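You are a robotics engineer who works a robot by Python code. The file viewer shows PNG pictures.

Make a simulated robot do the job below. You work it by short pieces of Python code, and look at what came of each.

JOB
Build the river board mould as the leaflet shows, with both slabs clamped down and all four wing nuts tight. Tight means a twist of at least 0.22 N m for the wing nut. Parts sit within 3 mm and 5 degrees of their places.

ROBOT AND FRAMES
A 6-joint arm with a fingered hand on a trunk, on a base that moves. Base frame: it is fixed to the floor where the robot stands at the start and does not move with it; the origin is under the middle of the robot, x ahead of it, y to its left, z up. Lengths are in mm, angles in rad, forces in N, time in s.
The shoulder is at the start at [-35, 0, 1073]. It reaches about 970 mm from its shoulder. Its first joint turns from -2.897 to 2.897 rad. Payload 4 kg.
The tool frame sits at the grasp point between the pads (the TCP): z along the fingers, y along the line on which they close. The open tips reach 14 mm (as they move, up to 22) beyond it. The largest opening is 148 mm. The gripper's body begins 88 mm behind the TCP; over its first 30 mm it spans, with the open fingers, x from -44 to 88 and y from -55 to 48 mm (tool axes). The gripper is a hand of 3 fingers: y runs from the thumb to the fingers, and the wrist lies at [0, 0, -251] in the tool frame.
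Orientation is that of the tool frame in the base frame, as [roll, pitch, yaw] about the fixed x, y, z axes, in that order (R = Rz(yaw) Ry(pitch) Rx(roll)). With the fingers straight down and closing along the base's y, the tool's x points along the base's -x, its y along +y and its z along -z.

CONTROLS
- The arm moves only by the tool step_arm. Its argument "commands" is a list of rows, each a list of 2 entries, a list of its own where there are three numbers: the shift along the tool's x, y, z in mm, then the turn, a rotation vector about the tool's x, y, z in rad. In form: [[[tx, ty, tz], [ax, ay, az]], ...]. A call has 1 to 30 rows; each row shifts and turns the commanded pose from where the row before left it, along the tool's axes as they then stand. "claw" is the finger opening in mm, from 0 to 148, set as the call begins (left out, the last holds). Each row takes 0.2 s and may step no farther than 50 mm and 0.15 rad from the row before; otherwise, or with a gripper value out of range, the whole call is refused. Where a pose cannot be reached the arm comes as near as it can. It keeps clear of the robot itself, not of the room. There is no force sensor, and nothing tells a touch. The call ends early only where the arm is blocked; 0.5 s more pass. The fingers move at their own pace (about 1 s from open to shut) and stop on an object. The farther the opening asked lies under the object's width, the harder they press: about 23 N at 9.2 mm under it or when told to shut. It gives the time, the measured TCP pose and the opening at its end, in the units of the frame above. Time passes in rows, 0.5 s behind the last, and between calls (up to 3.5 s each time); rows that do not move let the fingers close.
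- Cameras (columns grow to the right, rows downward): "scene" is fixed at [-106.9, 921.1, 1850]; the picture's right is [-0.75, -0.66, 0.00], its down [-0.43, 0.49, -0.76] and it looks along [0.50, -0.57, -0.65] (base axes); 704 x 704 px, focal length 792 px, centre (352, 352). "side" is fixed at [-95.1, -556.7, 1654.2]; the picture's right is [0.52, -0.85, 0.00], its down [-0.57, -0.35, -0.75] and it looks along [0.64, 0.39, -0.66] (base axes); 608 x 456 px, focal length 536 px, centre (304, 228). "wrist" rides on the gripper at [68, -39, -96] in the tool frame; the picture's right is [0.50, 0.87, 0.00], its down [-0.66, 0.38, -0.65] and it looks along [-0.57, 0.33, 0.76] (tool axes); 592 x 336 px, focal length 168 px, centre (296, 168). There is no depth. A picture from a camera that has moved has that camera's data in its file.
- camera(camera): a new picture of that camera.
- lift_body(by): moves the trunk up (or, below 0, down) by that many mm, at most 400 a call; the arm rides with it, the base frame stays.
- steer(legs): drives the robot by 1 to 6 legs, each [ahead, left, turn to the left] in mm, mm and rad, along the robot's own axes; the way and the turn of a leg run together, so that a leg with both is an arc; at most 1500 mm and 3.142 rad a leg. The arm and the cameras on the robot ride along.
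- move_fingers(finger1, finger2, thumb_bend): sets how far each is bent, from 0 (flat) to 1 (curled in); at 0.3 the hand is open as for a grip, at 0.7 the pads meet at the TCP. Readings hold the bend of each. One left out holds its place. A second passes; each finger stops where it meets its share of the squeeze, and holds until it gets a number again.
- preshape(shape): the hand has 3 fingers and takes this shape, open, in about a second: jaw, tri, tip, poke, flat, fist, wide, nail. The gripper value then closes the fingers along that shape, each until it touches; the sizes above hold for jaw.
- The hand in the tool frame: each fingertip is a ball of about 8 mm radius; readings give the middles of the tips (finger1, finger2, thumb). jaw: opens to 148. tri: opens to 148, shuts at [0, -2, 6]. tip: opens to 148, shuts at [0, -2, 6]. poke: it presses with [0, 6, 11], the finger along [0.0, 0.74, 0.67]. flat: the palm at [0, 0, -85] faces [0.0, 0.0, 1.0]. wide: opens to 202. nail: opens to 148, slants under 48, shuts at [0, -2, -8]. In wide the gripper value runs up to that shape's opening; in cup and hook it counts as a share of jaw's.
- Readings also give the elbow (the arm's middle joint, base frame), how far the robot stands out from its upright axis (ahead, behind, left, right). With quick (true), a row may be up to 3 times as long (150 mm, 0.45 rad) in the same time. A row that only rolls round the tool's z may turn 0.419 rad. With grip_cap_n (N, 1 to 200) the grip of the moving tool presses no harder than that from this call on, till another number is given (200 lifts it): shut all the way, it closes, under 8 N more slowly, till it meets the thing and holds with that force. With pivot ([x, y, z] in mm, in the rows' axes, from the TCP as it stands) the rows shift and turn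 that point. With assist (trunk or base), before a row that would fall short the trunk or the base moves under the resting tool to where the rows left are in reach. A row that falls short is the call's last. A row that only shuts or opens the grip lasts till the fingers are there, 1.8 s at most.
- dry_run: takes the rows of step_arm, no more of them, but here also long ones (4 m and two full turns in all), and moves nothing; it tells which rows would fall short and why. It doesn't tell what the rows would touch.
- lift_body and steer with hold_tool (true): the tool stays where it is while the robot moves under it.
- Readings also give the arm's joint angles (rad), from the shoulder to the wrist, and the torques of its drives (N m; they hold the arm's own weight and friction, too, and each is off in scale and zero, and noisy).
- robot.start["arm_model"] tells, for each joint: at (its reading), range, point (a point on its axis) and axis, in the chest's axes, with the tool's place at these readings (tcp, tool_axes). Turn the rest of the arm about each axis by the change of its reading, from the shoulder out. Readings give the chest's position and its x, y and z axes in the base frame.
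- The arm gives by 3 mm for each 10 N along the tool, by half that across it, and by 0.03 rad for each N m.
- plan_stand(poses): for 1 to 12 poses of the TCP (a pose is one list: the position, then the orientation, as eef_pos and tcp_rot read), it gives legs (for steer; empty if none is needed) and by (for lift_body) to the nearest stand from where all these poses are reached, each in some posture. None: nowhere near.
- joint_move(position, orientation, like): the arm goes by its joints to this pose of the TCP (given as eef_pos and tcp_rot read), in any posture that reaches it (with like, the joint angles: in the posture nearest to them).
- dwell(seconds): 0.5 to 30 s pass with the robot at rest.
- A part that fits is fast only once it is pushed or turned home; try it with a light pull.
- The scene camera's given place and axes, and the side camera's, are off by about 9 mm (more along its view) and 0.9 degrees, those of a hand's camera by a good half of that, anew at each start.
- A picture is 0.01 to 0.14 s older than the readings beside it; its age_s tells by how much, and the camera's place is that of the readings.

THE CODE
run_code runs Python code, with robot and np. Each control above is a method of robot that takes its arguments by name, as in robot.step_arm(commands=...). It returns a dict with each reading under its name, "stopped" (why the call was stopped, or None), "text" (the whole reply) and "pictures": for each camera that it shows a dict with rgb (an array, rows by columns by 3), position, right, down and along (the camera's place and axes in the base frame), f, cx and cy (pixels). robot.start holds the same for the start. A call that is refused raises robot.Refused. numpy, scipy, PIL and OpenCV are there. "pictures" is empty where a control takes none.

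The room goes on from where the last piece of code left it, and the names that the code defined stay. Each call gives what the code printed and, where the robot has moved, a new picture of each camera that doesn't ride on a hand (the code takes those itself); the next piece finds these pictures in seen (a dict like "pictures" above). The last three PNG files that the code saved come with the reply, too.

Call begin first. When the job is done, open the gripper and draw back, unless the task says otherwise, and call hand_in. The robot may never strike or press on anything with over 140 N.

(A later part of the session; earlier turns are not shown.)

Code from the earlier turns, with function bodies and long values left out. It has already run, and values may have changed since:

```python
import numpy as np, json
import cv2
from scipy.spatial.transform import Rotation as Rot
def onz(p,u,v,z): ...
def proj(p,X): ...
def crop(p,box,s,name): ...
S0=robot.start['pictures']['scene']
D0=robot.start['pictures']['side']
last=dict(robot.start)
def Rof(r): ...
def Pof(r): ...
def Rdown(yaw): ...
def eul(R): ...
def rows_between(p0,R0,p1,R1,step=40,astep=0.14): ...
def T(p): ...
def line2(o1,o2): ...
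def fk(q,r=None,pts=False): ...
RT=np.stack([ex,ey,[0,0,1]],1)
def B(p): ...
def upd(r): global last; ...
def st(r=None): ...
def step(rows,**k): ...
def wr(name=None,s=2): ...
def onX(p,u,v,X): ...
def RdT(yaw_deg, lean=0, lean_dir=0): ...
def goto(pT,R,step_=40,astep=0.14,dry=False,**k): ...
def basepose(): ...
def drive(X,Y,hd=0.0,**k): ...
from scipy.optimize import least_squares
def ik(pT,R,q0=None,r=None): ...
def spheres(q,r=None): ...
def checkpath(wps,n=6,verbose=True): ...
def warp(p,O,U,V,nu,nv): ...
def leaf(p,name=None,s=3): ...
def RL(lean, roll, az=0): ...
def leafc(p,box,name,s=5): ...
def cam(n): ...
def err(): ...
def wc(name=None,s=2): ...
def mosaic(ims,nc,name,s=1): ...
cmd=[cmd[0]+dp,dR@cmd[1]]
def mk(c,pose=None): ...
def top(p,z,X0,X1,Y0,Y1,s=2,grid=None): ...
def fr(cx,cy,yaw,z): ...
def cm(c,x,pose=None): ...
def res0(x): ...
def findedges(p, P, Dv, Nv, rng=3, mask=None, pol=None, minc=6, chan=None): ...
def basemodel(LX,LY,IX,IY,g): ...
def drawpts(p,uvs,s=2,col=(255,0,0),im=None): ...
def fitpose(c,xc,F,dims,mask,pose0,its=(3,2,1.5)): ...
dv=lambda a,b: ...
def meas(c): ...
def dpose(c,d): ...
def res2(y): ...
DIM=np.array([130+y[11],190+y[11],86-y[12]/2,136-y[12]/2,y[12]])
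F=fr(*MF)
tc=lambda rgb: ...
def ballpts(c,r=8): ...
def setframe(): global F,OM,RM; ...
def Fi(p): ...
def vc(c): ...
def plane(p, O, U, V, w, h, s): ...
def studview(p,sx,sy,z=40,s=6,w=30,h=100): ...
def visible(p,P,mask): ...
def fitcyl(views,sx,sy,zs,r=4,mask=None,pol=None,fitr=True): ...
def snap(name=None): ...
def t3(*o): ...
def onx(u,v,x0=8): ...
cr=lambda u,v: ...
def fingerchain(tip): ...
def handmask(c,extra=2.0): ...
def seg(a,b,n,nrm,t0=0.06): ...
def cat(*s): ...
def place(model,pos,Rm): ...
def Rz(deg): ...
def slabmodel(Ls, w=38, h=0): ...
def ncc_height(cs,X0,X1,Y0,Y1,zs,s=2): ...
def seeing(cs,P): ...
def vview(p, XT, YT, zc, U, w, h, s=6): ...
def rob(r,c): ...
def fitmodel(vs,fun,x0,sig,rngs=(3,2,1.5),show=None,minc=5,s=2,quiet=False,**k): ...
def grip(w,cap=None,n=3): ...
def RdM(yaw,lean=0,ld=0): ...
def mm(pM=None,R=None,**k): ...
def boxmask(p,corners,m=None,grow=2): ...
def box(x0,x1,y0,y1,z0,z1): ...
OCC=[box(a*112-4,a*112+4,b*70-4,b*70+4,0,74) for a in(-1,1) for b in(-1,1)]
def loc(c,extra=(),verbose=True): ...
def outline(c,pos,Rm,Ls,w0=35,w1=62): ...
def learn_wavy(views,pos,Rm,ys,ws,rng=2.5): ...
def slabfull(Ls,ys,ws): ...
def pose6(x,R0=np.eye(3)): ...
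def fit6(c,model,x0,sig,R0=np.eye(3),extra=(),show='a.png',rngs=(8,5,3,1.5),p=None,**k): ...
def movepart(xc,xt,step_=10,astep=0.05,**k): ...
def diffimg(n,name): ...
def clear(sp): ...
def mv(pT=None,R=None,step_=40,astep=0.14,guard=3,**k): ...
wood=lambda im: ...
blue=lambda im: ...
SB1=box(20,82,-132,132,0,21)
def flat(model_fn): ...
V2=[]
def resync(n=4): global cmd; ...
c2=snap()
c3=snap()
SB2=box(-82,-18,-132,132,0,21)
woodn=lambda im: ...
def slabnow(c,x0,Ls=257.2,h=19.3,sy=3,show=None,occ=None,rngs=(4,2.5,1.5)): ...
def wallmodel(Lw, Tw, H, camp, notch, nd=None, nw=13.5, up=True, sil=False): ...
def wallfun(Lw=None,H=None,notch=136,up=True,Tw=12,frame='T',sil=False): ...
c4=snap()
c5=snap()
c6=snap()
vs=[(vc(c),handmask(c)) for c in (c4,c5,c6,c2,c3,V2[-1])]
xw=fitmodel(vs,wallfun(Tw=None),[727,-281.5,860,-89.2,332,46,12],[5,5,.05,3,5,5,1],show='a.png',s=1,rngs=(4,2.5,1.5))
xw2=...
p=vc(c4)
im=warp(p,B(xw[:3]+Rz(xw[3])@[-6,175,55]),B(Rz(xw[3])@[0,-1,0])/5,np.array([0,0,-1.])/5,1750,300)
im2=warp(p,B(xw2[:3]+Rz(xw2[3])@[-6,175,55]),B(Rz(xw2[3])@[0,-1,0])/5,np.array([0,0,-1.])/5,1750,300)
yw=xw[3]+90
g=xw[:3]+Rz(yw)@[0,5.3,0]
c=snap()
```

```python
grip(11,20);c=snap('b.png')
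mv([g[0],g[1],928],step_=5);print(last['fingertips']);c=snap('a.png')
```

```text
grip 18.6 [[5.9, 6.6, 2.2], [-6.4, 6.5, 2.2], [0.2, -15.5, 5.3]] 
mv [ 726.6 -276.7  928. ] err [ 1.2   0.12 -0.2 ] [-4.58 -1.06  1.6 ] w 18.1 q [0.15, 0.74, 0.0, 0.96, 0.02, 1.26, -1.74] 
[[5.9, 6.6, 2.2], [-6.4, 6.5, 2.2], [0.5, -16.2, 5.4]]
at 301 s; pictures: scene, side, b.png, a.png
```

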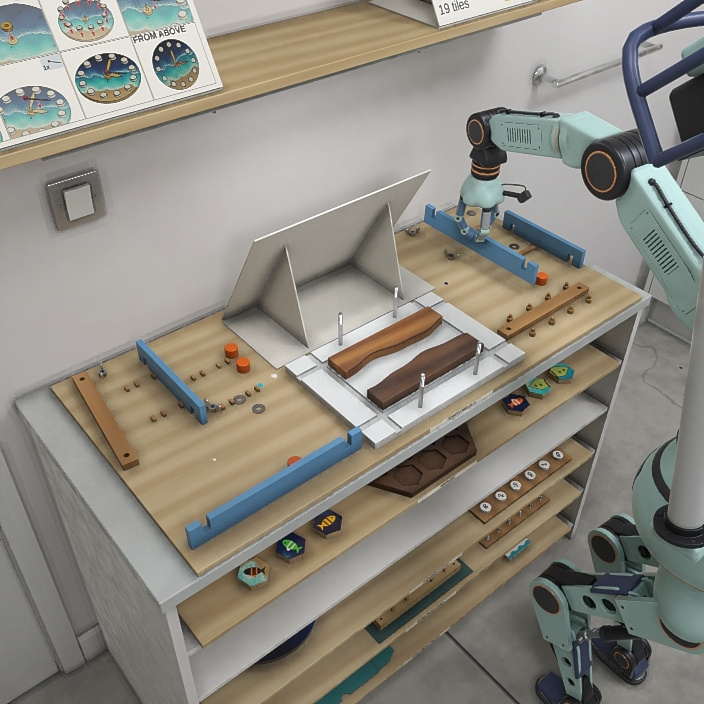

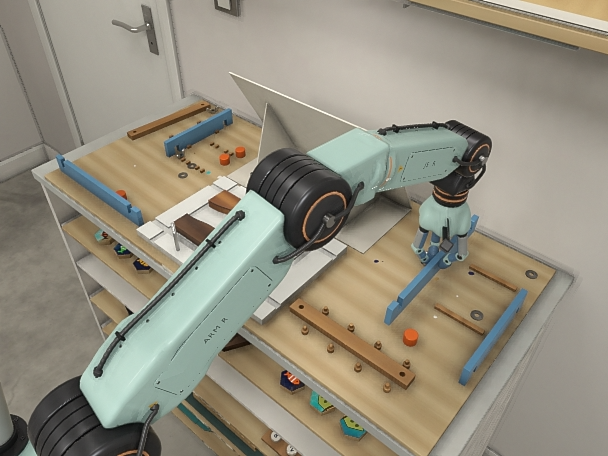

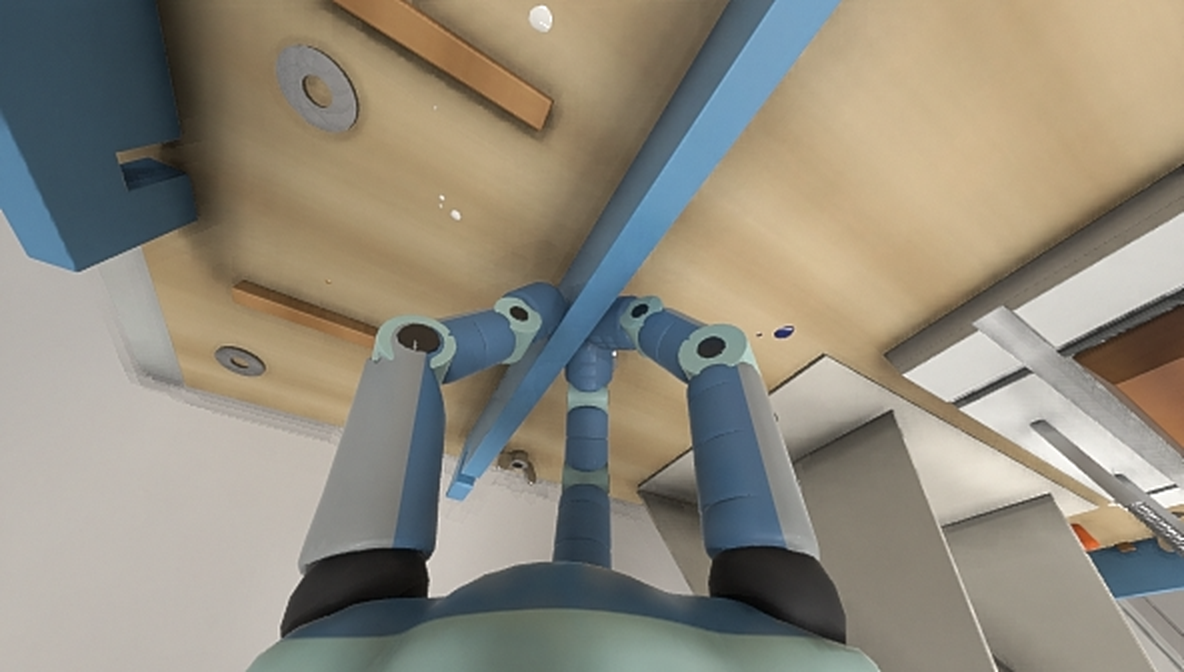

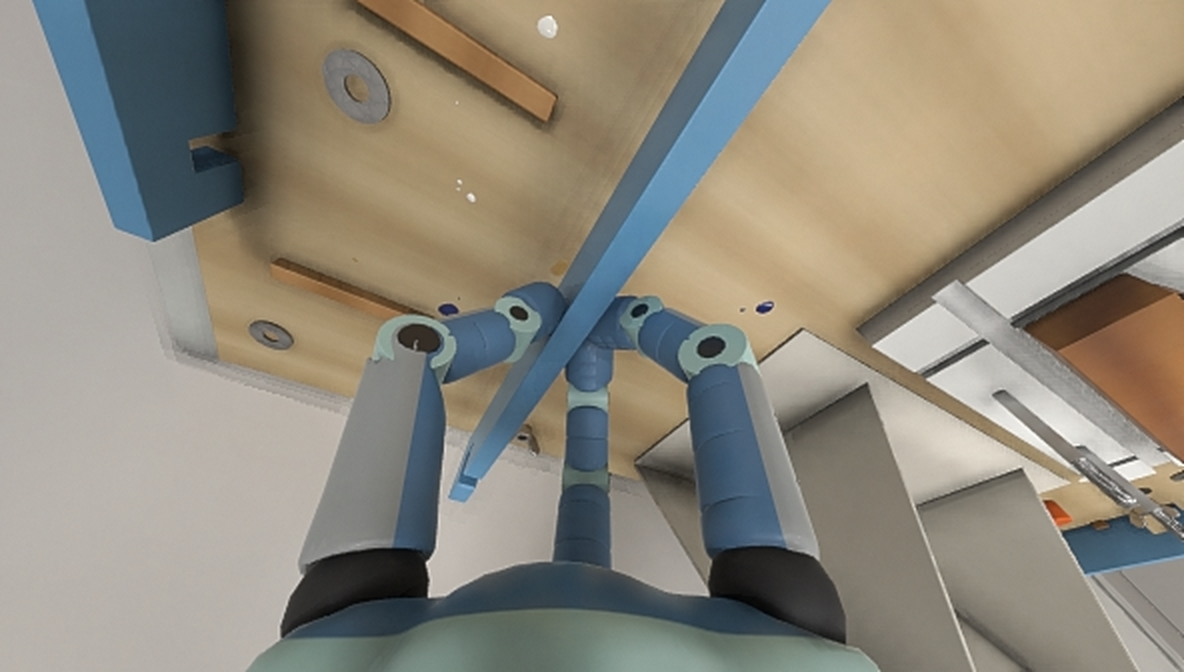

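```python
def adj(p,d,rgb=None):
    M=np.stack([p['right'],p['down'],p['along']],1);M=Rot.from_matrix(M).as_matrix();M=Rot.from_rotvec(np.array(d[3:6])/1000).as_matrix()@M
    return dict(rgb=p['rgb'] if rgb is None else rgb,position=np.array(p['position'])+d[:3],right=M[:,0],down=M[:,1],along=M[:,2],f=p['f'],cx=p['cx'],cy=p['cy'])
FIX={}
man={'scene':[([130,190,0],(285,366)),([130,-190,0],(432,291)),([-130,190,0],(376,443.5)),([-130,-190,0],(524,352.5)),([112,70,74],(340.5,313)),([112,-70,74],(396,286.5)),([-112,70,74],(422.5,375.5)),([-112,-70,74],(479.5,342.5))],
'side':[([-130,190,0],(137,229)),([-130,-190,0],(263,318.5)),([130,-190,0],(346.5,245.5)),([112,70,74],(252,173.5)),([112,-70,74],(299,198.5)),([-112,70,74],(173.5,223.5)),([-112,-70,74],(220.5,256))]}
ims=[]
for n,p0 in (('scene',S0),('side',D0)):
    pri=lambda d:d/[9,9,9,15,15,15]
    d=least_squares(lambda d:np.r_[np.concatenate([proj(adj(p0,d),F(P))-uv for P,uv in man[n]])/0.7,pri(d)],np.zeros(6)).x
    P,Dv,Nv=place(basemodel(*DIM),OM,RM)
    for rng in (2,1.5):
        p=adj(p0,d);E=[(P,findedges(p,P,Dv,Nv,rng,pol=-1))]
        for xx,kw in ((xw,dict(Lw=330,H=45)),(xw2,dict(Lw=230,H=45,notch=86,up=False))):
            if n=='side':
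                Q=wallfun(**kw)(xx,p);E.append((Q[0],findedges(p,*Q,rng)))
        d=least_squares(lambda d:np.r_[np.concatenate([rob(np.sum((proj(adj(p0,d),Q[i])-uv)*nn,1)/(0.2 if k==0 else 0.6),1.5) for k,(Q,(i,uv,nn)) in enumerate(E)]),np.concatenate([proj(adj(p0,d),F(P_))-uv for P_,uv in man[n][-4:]])/0.5,pri(d)],d).x
    FIX[n]=adj(p0,d);print(n,d,[np.round(proj(FIX[n],F(P_))-uv,1).tolist() for P_,uv in man[n]])
    uv=proj(FIX[n],OM).astype(int);ims.append(drawpts(FIX[n],proj(FIX[n],P),4)[4*uv[1]-400:4*uv[1]+400,4*uv[0]-520:4*uv[0]+520])
mosaic(ims,1,'a.png')
def fx(n):
    p=dict(FIX[n]);p['rgb']=cam(n)['rgb'];return p
```

```text
scene [-11.18   2.58  -2.72 -13.98  -2.46   4.64] [[-0.2, -0.6], [-0.7, 0.5], [-0.5, 0.4], [1.6, 0.3], [0.1, 1.1], [0.2, 0.6], [0.4, 0.1], [0.1, 0.5]]
side [ 0.58 -4.56  6.91 -8.14  0.45 -0.7 ] [[-0.9, 0.4], [-1.0, 1.5], [0.9, 0.6], [-0.3, 0.2], [-0.0, 1.0], [-0.9, 0.2], [0.1, 0.1]]
at 301 s; pictures: a.png
```

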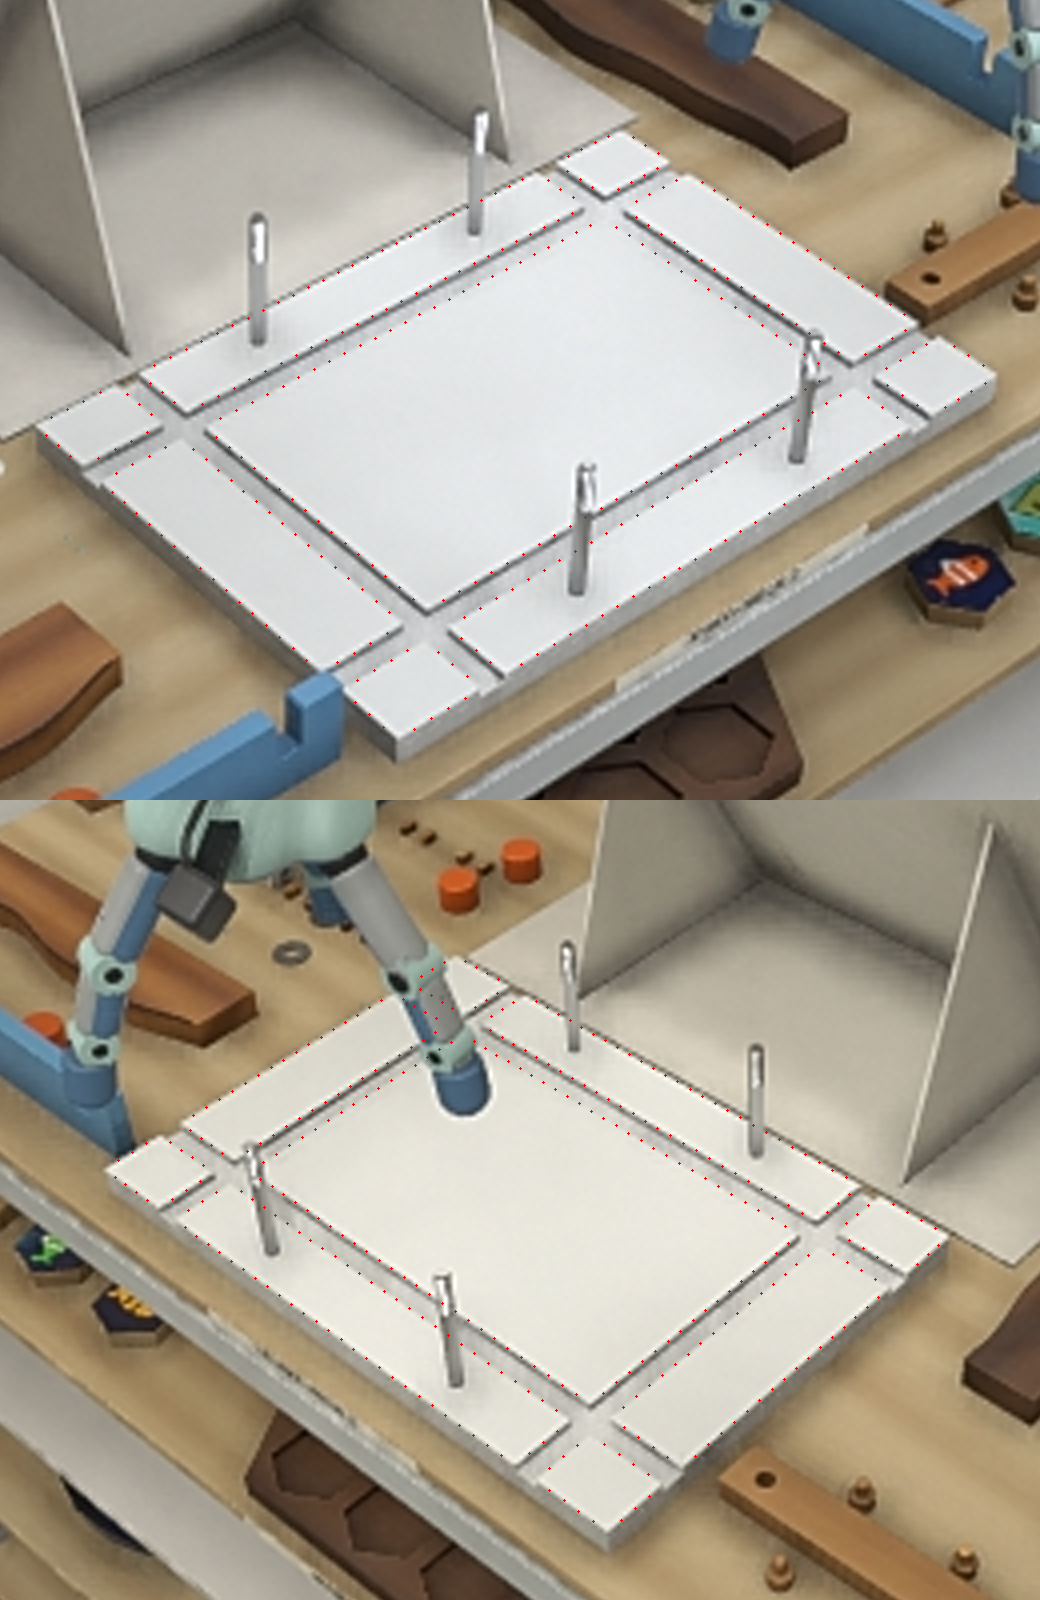

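```python
mv([715,-275,1012],step_=15)
mv([540,-200,1015],step_=25)
mm([-10,-120,138],RdM(45),step_=25,astep=0.08)
mm([40,0,135],RdM(90),step_=25,astep=0.08)
mm([80,0,130],step_=20);mm([80,0,72],step_=10)
def armmask(p,c=None):
    m=np.zeros(p['rgb'].shape[:2],np.uint8);ps,R=(c['m'] if c else (Pof(last),Rof(last)))
    def cap(a,b,rad):
        ua,ub=proj(p,a),proj(p,b);r=rad*p['f']/((a-p['position'])@p['along'])
        if (a-p['position'])@p['along']>100 and (b-p['position'])@p['along']>100: cv2.line(m,tuple(ua.astype(int).tolist()),tuple(ub.astype(int).tolist()),1,int(2*r+2))
    for tip in last['fingertips']:
        ch=[ps+R@q for q in fingerchain(tip)]
        for i in range(3): cap(ch[i],ch[i+1],11)
    cap(ps+R@[0,0,-110],ps+R@[0,0,-251],52);cap(ps+R@[76,-40,-103],ps+R@[0,0,-130],22)
    P=fk(last['joint angles'],None,True)[2];cap(P[5],P[3],62);cap(P[3],P[1],75)
    return m>0
def wall6(x0,sig,Lw=330,notch=136,up=True,yaw0=0,occ=(),cams=('wrist','scene','side'),rngs=(5,3,2,1.5),show=True,c=None):
    c=c or snap();R0=Rz(yaw0);pos,Rm=pose6(np.array(x0,float),R0)
    wb=Fi(box(-7,7,-Lw/2-1,Lw/2+1,-1,46)@Rm.T+pos)
    vs=[]
    for n in cams:
        if n=='wrist': p=loc(c,PLACED+[wb],verbose=False);m=handmask(c)
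        else: p=fx(n);m=armmask(p,c)
        for b_ in list(occ)+OCC:
            b_=np.array(b_);cp=Fi(p['position']);nrm=RM.T@Rm[:,0]
            if (b_.mean(0)-Fi(pos))@nrm*((cp-Fi(pos))@nrm)>0: m=boxmask(p,F(b_),m,grow=1)
        vs.append((p,m))
    mods={id(p):wallmodel(Lw,11.7,45,(p['position']-pos)@Rm,notch,up=up,nw=14,nd=23) for p,m in vs}
    for k,(P,D_,N) in mods.items():
        keep=Fi(P@Rm.T+pos)[:,2]>0.8;mods[k]=(P[keep],D_[keep],N[keep])
    fun=lambda x,p:place(mods[id(p)],*pose6(x,R0))
    x=fitmodel(vs,fun,x0,sig,rngs,chan=None,minc=4)
    if show:
        ims=[]
        for n,(p,m) in zip(cams,vs):
            if n=='wrist': ims.append(drawpts(p,proj(p,fun(x,p)[0]),2))
            else:
                uv=proj(p,pos).astype(int);im=drawpts(p,proj(p,fun(x,p)[0]),5);im=np.pad(im,((600,600),(600,600),(0,0)));ims.append(im[5*uv[1]+600-400:5*uv[1]+600+272,5*uv[0]+600-592:5*uv[0]+600+592])
        mosaic(ims,1,'a.png',0.85)
    pos,Rm=pose6(x,R0);print('bottom ends',[np.round(Fi(pos+Rm@[0,s*Lw/2,0]),2).tolist() for s in(1,-1)],'tcp',Fi(c['v'][0]) if 'v' in c else '')
    return x
PLACED=[SB1,SB2]
print(last['fingertips'])
xh=wall6([85,0,29,0,0,0],[4,3,3,1,6,1.5],occ=[SB1])
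```

```text
mv [ 715. -275. 1012.] err [-0.5  -0.46 -1.  ] [-4.58 -1.06  1.6 ] w 18.6 q [0.15, 0.65, 0.0, 0.89, 0.02, 1.42, -1.74] 
mv [ 540. -200. 1015.] err [ 1.11  0.76 -0.6 ] [-5.54 -4.07  1.59] w 18.1 q [0.04, 0.11, 0.0, 1.77, 0.0, 1.07, -1.62] 
mv [ 541.1  -33.9 1015.5] err [ 1.37 -0.45 -0.39] [-5.37  0.21  1.77] w 18.1 q [-0.34, 0.19, 0.0, 1.68, -0.07, 1.11, -2.0] 
mv [ 589.5   86.7 1012.5] err [ 0.59 -1.94 -2.09] [-3.98 -1.65  2.36] w 18.0 q [-0.52, 0.45, 0.0, 1.28, -0.1, 1.26, -2.61] 
mv [ 629.5   87.3 1007.5] err [-0.15  0.02 -2.19] [-4.01  0.54  0.36] w 18.0 q [-0.49, 0.56, 0.0, 1.09, -0.09, 1.33, -2.65] 
mv [629.5  87.3 949.5] err [ 2.59 -1.73 -1.19] [-2.97 -2.63 -1.63] w 18.0 q [-0.48, 0.6, 0.0, 1.19, -0.09, 1.19, -2.65] 
[[5.9, 6.6, 2.2], [-5.1, 7.4, 2.0], [0.5, -16.2, 5.4]]
fit [84.11 -3.69 28.34  0.26  2.43  0.38] sd [0.05 0.09 0.05 0.03 0.07 0.02] n [74, 96, 60] med 0.14
bottom ends [[83.03, 161.3, 29.12], [85.19, -168.69, 27.55]] tcp [81.42 -2.37 69.84]
at 312 s; pictures: scene, side, a.png
```

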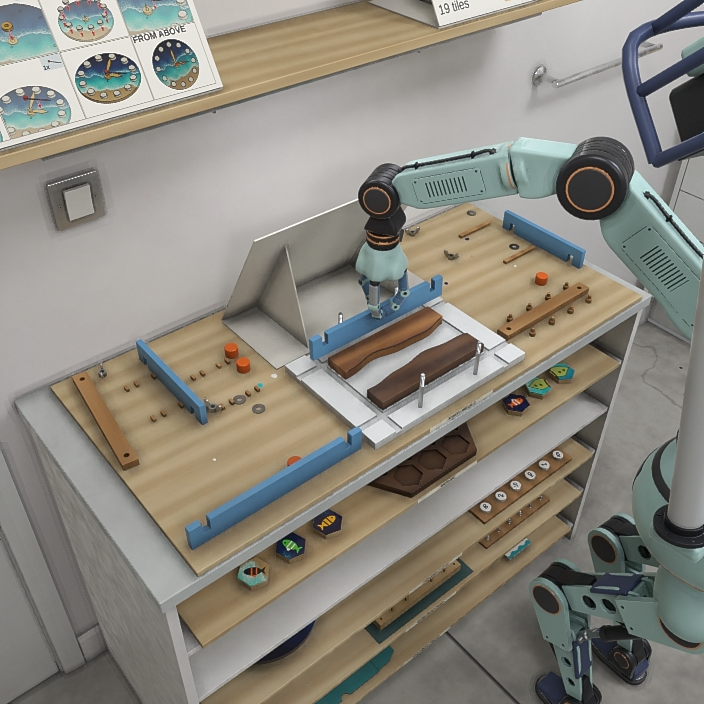

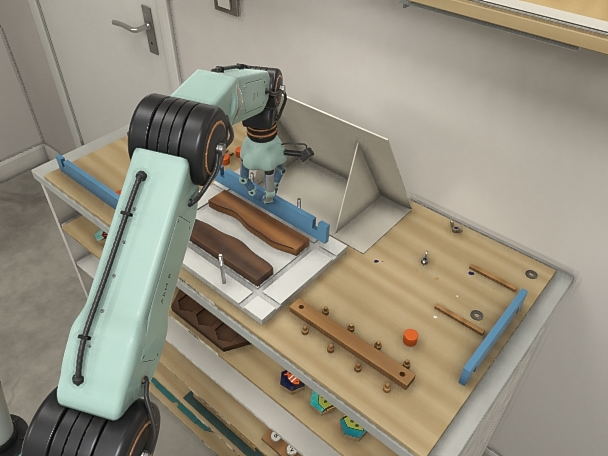

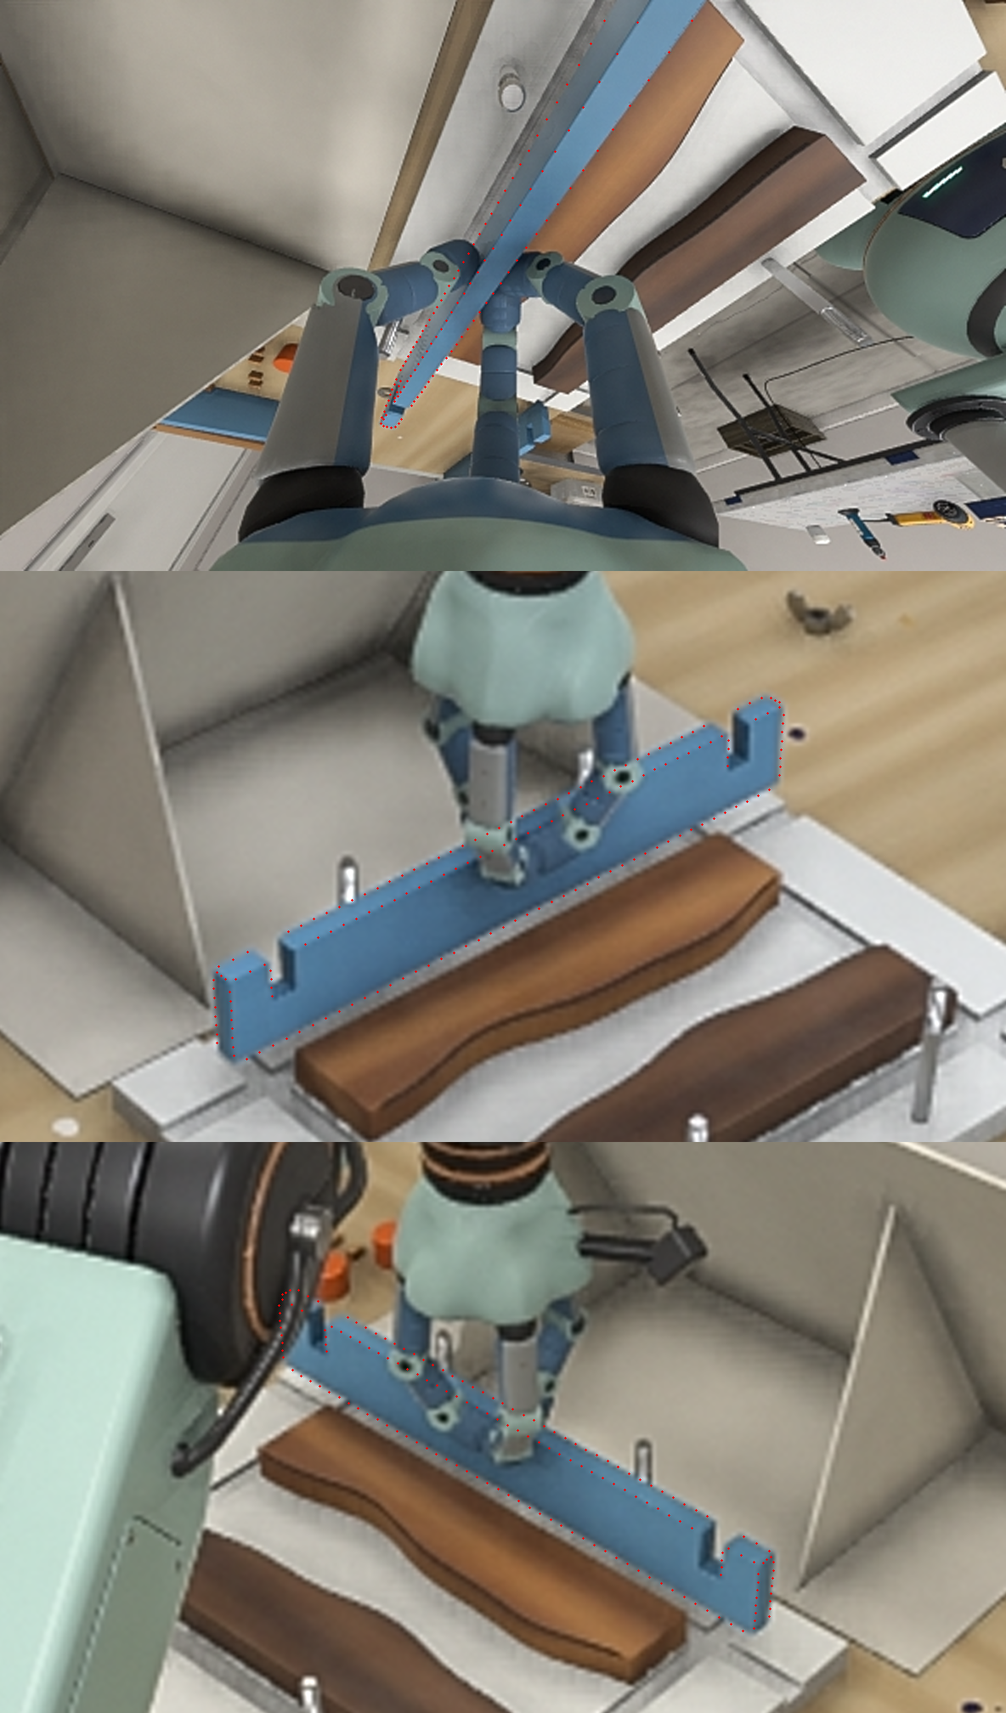

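```python
def servo(x,xt,meas_fn,tol=(0.3,0.35,0.8,0.3,0.8,0.12),n=4,step_=5,gain=1.0):
    xt=np.array(xt,float)
    for i in range(n):
        movepart(x,xt,step_=step_,quiet=True);x=meas_fn(xt)
        if np.all(np.abs(x-xt)<tol): break
        if np.any(np.abs(x-xt)>[4,4,4,2,4,2]): print('large deviation');break
    return x
mw=lambda xt:wall6(xt,[2,2,2,1,2,1],occ=[SB1],rngs=(3,2,1.5))
xh=servo(xh,[86.3,0,23,0,0,0],mw,n=2,tol=(.7,.7,1,.4,1,.2))
xh=servo(xh,[86,0,3,0,0,0],mw,n=4)
```

```text
fit [86.02  0.48 23.27  0.23 -0.23 -0.12] sd [0.07 0.09 0.05 0.03 0.09 0.02] n [76, 92, 65] med 0.122
bottom ends [[86.37, 165.48, 23.93], [85.67, -164.52, 22.62]] tcp [81.32  1.72 64.4 ]
fit [85.48 -0.21  2.64 -0.27  0.66  0.21] sd [0.06 0.1  0.05 0.03 0.08 0.02] n [73, 91, 66] med 0.122
bottom ends [[84.87, 164.79, 1.87], [86.09, -165.2, 3.42]] tcp [81.26  1.32 43.41]
fit [85.71  0.42  2.46  0.29  0.25  0.17] sd [0.06 0.1  0.05 0.03 0.08 0.02] n [73, 90, 68] med 0.127
bottom ends [[85.2, 165.41, 3.29], [86.21, -164.58, 1.64]] tcp [81.36  1.49 43.76]
fit [85.8  -0.7   2.81 -0.15  0.31 -0.37] sd [0.07 0.11 0.05 0.03 0.1  0.02] n [76, 92, 69] med 0.131
bottom ends [[86.86, 164.3, 2.37], [84.73, -165.7, 3.26]] tcp [81.54  1.35 44.1 ]
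fit [86.09  1.01  3.69  0.12 -0.85  0.12] sd [0.07 0.09 0.05 0.03 0.09 0.02] n [75, 91, 66] med 0.093
bottom ends [[85.74, 166.01, 4.04], [86.44, -163.99, 3.33]] tcp [81.01  2.29 45.08]
at 315 s; pictures: scene, side, a.png
```

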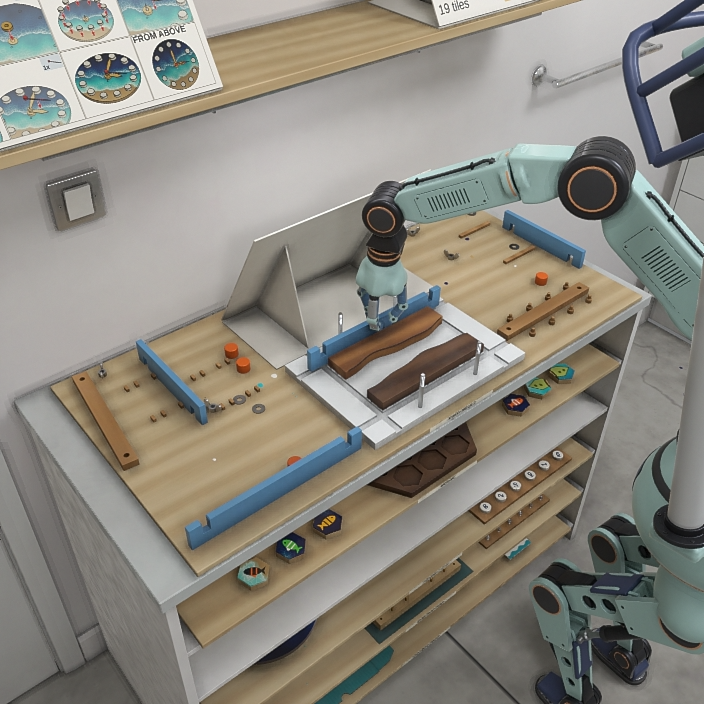

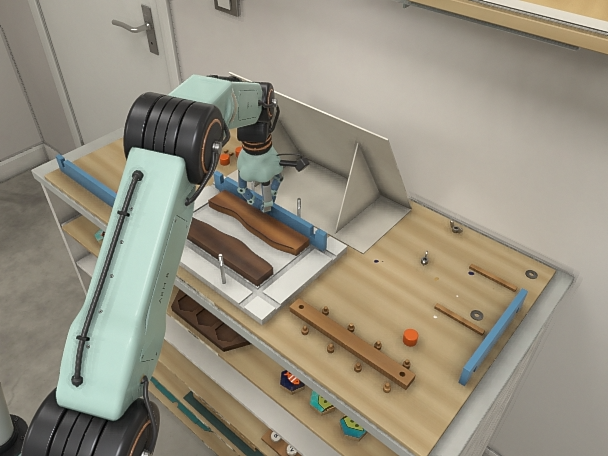

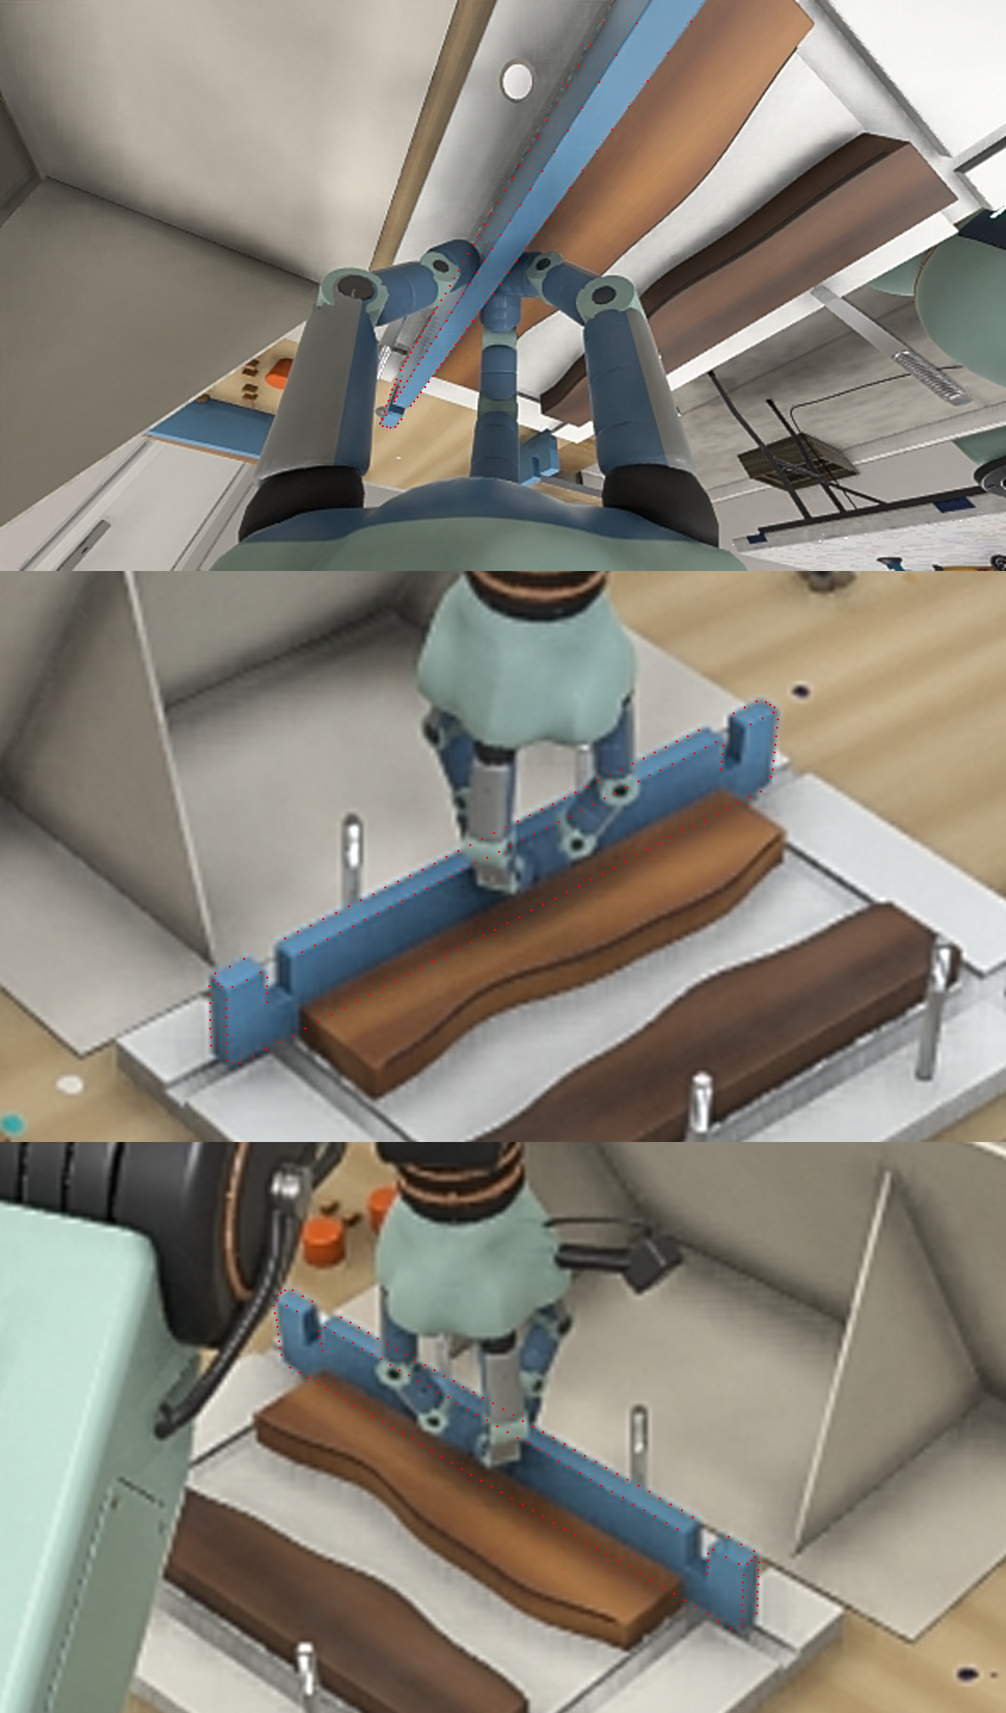

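```python
def rel(d,**k): return mm(Fi(cmd[0])+np.array(d,float),quiet=True,**k)
rel([0,-0.5,-6.5],step_=1.5)
xh=mw([86,0.5,-2.8,0,0,0]);print(last['joint torques'],last['fingertips'])
```

```text
fit [86.79  0.61 -3.25  0.05 -1.67  0.08] sd [0.21 0.1  0.06 0.03 0.27 0.02] n [53, 87, 57] med 0.083
bottom ends [[86.55, 165.61, -3.09], [87.03, -164.39, -3.4]] tcp [81.04  1.81 37.98]
[-2.0, -26.66, 0.54, -10.71, -0.05, -0.24, -0.02] [[5.9, 6.6, 2.2], [-5.1, 7.4, 2.0], [0.5, -16.2, 5.4]]
at 317 s; pictures: scene, side, a.png
```

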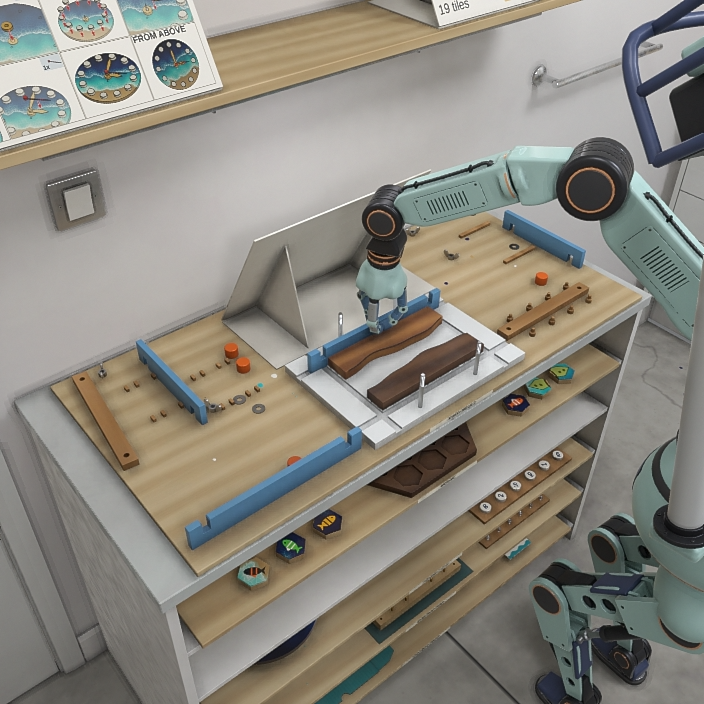

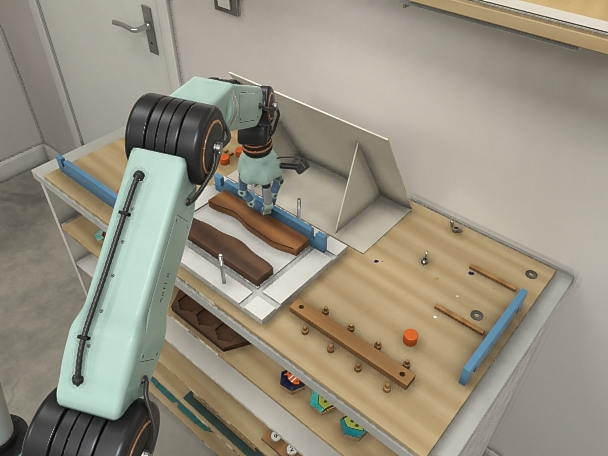

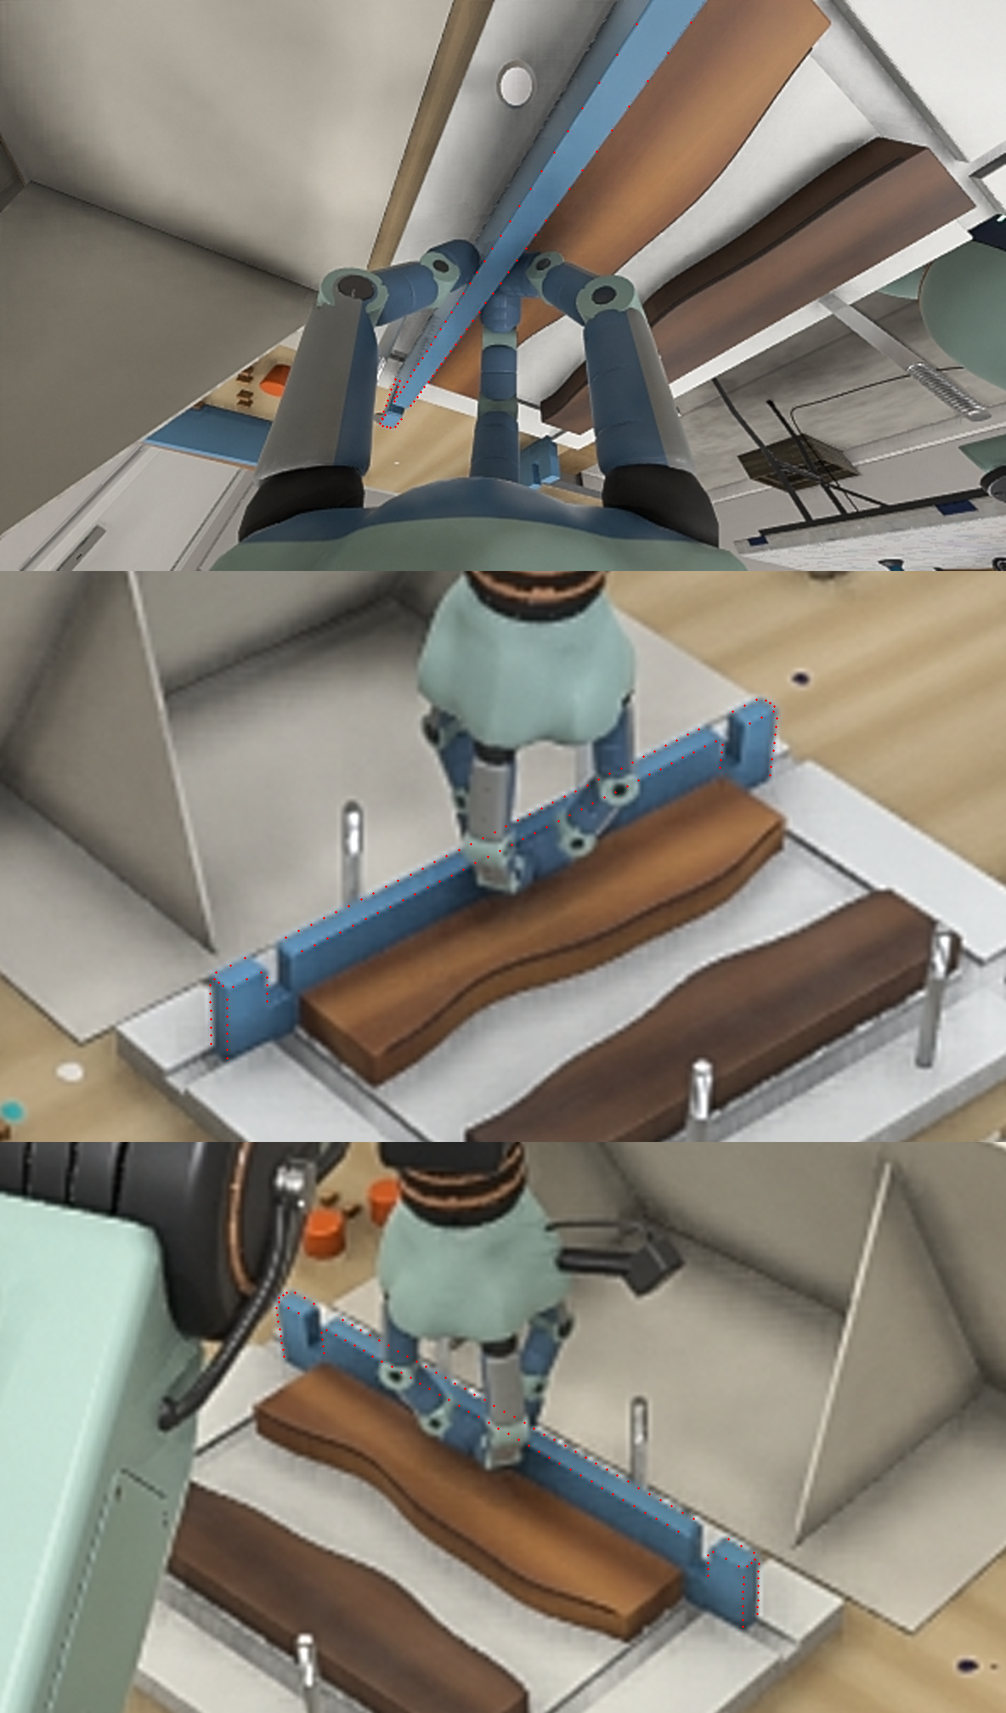

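```python
mw=lambda xt:wall6(xt,[2,2,2,1,.3,1],occ=[SB1],rngs=(3,2,1.5),show=False)
for d in ([0.3,-0.5,-1.5],[0,0,-1.5],[0,0,-1.5]):
    rel(d,step_=1.5);xh=mw([86,0,xh[2]-1,0,0,0]);print(last['joint torques'],last['fingertips'])
```

```text
fit [86.38  0.63 -4.65  0.08 -0.83  0.11] sd [0.16 0.1  0.06 0.04 0.21 0.02] n [52, 85, 60] med 0.164
bottom ends [[86.06, 165.63, -4.41], [86.71, -164.37, -4.9]] tcp [81.23  1.91 36.38]
[-2.34, -26.07, 0.37, -10.25, -0.16, -0.2, -0.01] [[5.9, 6.6, 2.2], [-5.1, 7.4, 2.0], [0.5, -16.2, 5.4]]
fit [86.82  0.26 -5.06  0.02 -0.55 -0.04] sd [0.17 0.1  0.06 0.03 0.22 0.02] n [51, 81, 60] med 0.125
bottom ends [[86.94, 165.26, -4.99], [86.71, -164.74, -5.13]] tcp [81.9   1.5  36.25]
[-1.56, -23.74, 0.06, -9.37, -0.25, -0.37, -0.04] [[5.9, 6.6, 2.2], [-5.1, 7.4, 2.0], [0.5, -16.2, 5.4]]
fit [86.91  0.21 -5.09  0.02 -0.62 -0.04] sd [0.17 0.1  0.06 0.03 0.22 0.02] n [52, 81, 62] med 0.135
bottom ends [[87.01, 165.21, -5.04], [86.81, -164.79, -5.14]] tcp [81.88  1.38 35.88]
[-1.86, -21.48, 0.42, -7.94, -0.26, -0.2, 0.04] [[5.9, 6.6, 2.2], [-5.1, 7.4, 2.0], [0.5, -16.2, 5.4]]
at 318 s; pictures: scene, side
```

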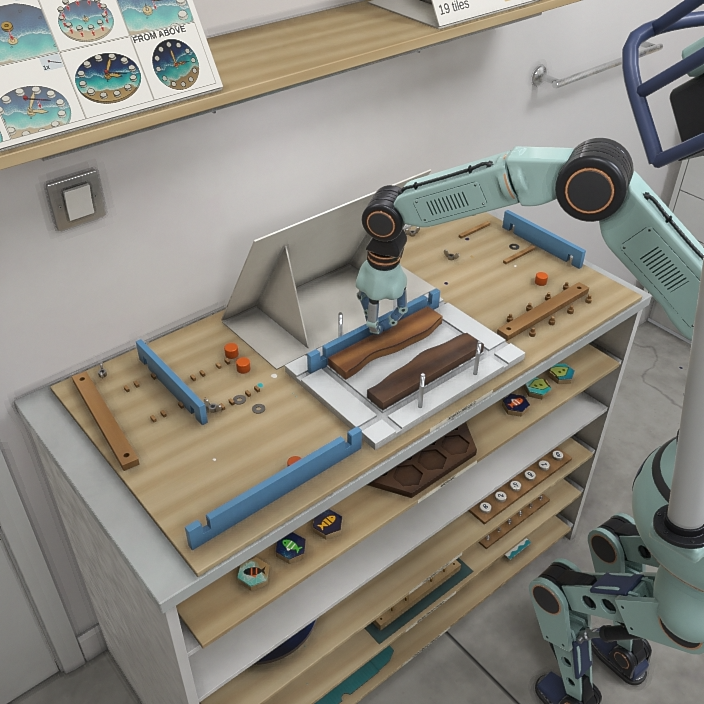

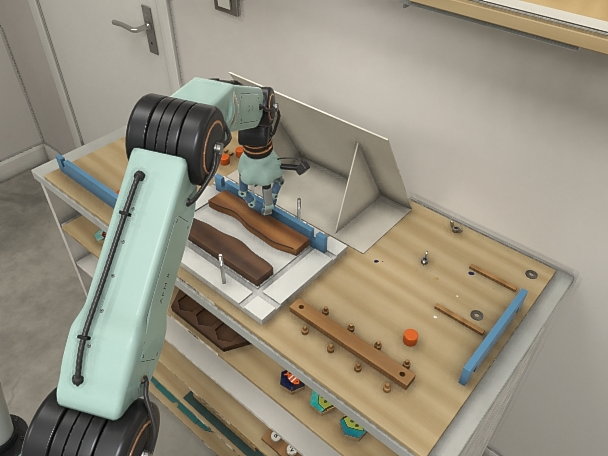

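```python
rel([0,0,2],step_=2)
grip(24);grip(46)
rel([0,0,45],step_=10)
mm([30,0,125],RdM(60),claw=148)
WB1=box(80,92,-165,165,0,40)
def wallcheck(poses,x0,Lw=330,notch=136,up=True,yaw0=0,occ=()):
    vs=[];pos,Rm=pose6(np.r_[x0[:3],0,0,0],Rz(yaw0));wb=Fi(box(-7,7,-Lw/2-1,Lw/2+1,-1,46)@Rm.T+pos)
    for px,py,pz,yaw in poses:
        mm([px,py,pz],RdM(yaw),quiet=True);c=snap();p=loc(c,PLACED+[wb],verbose=False);m=handmask(c)
        for b_ in list(occ)+OCC:
            cp=Fi(p['position']);nrm=RM.T@Rm[:,0]
            if (b_.mean(0)-Fi(pos))@nrm*((cp-Fi(pos))@nrm)>0: m=boxmask(p,F(b_),m,grow=1)
        vs.append((p,m))
    mods={}
    for p,m in vs:
        P,D_,N=wallmodel(Lw,11.7,45,(p['position']-pos)@Rm,notch,up=up,nw=14,nd=23);keep=Fi(P@Rm.T+pos)[:,2]>0.8;mods[id(p)]=(P[keep],D_[keep],N[keep])
    return fitmodel(vs,lambda x,p:place(mods[id(p)],*pose6(x,Rz(yaw0))),np.r_[x0[:3],0,0,0],[2,2,2,1,.3,1],(3,2,1.5),show='a.png',s=1)
xw1=wallcheck([(40,-80,125,50),(30,0,125,-30),(40,80,125,-100)],[86,0,-5],occ=[SB1]);PLACED.append(WB1)
```

```text
grip 23.7 [[8.4, 8.5, 1.8], [-7.9, 8.9, 1.7], [-0.8, -19.2, 4.6]] 
grip 45.7 [[27.4, 15.9, 6.0], [-26.5, 14.5, 6.2], [0.1, -31.1, 5.4]] 
mv [ 579.5   86.6 1002.5] err [ 0.19  0.75 -0.89] [ 1.16  0.03 -4.04] w 146.6 q [-0.53, 0.43, 0.0, 1.35, -0.1, 1.21, -2.07] 
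fit [86.1   0.19 -2.75  0.23 -0.61  0.1 ] sd [0.19 0.06 0.13 0.08 0.24 0.04] n [77, 62, 99] med 0.072
at 329 s; pictures: scene, side, a.png
```

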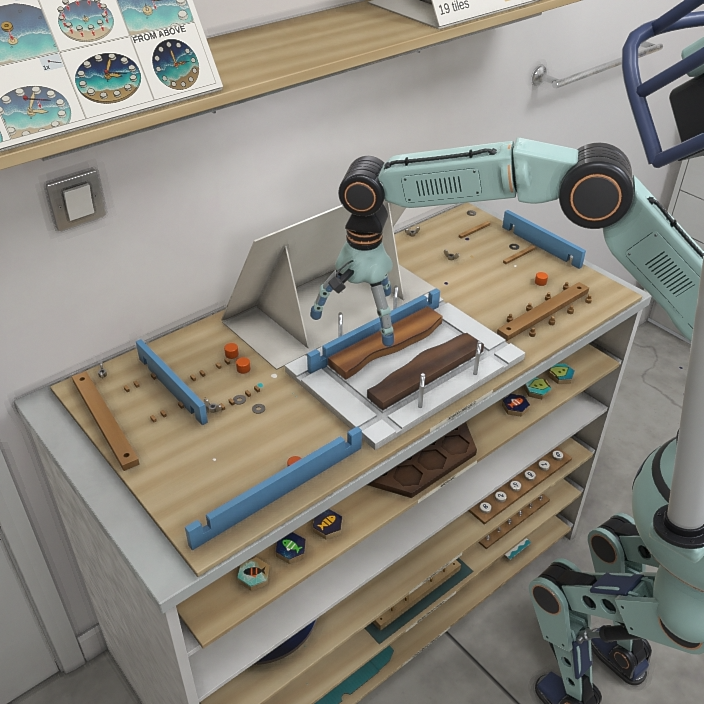

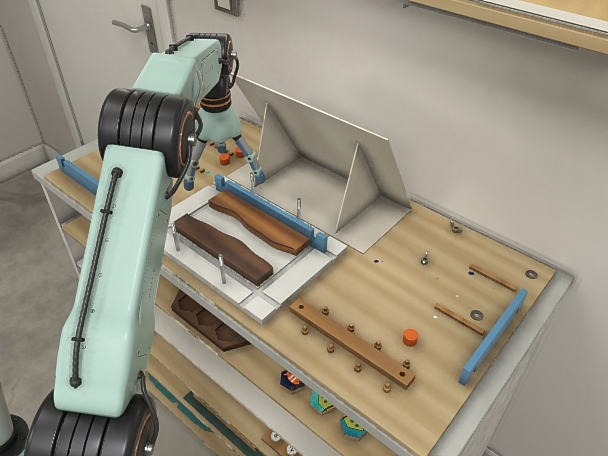

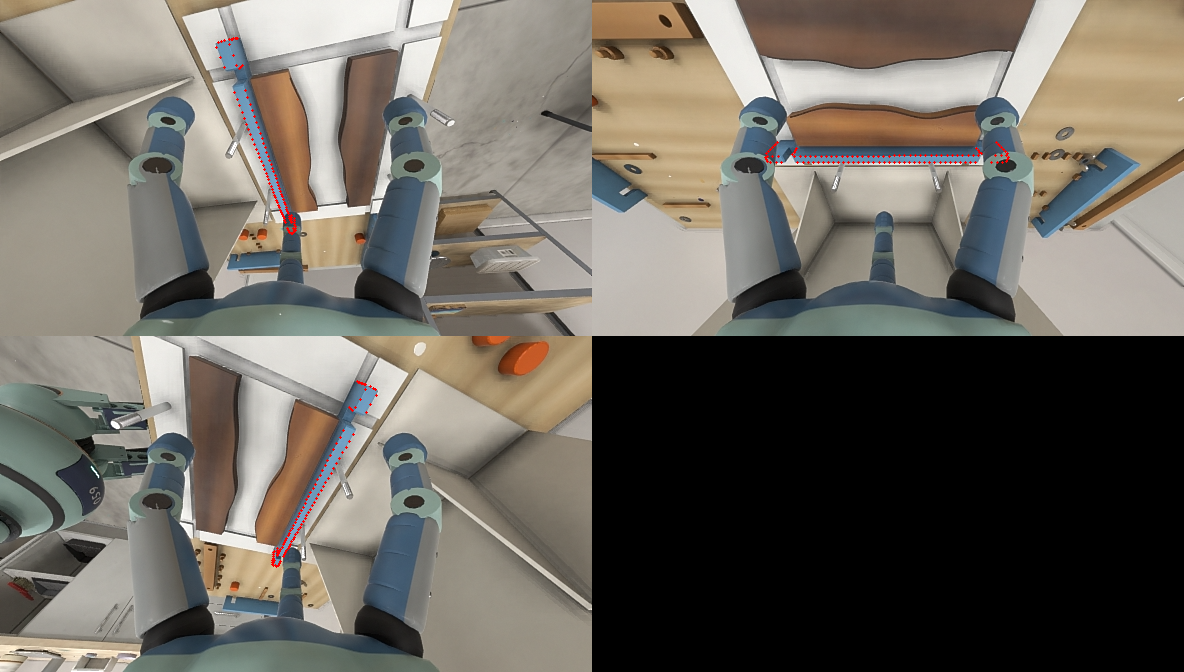

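```python
x=wall6([86,0,-4,0,0,0],[2,2,2,1,.3,1],occ=[SB1],rngs=(3,2,1.5))
x=wall6([86,0,-4,0,0,0],[.3,2,2,1,.3,1],occ=[SB1],rngs=(3,2,1.5),cams=('scene','side'),show=False)
```

```text
fit [87.13 -0.04 -4.91 -0.05 -0.89 -0.04] sd [0.15 0.05 0.1  0.04 0.2  0.03] n [99, 107, 112] med 0.108
bottom ends [[87.25, 164.96, -5.04], [87.02, -165.04, -4.78]] tcp [ 38.96  77.09 122.92]
fit [86.9   0.04 -5.18 -0.08 -0.23 -0.03] sd [0.14 0.11 0.14 0.05 0.22 0.04] n [106, 111] med 0.149
bottom ends [[86.99, 165.04, -5.4], [86.81, -164.96, -4.97]] tcp
at 329 s; pictures: a.png
```

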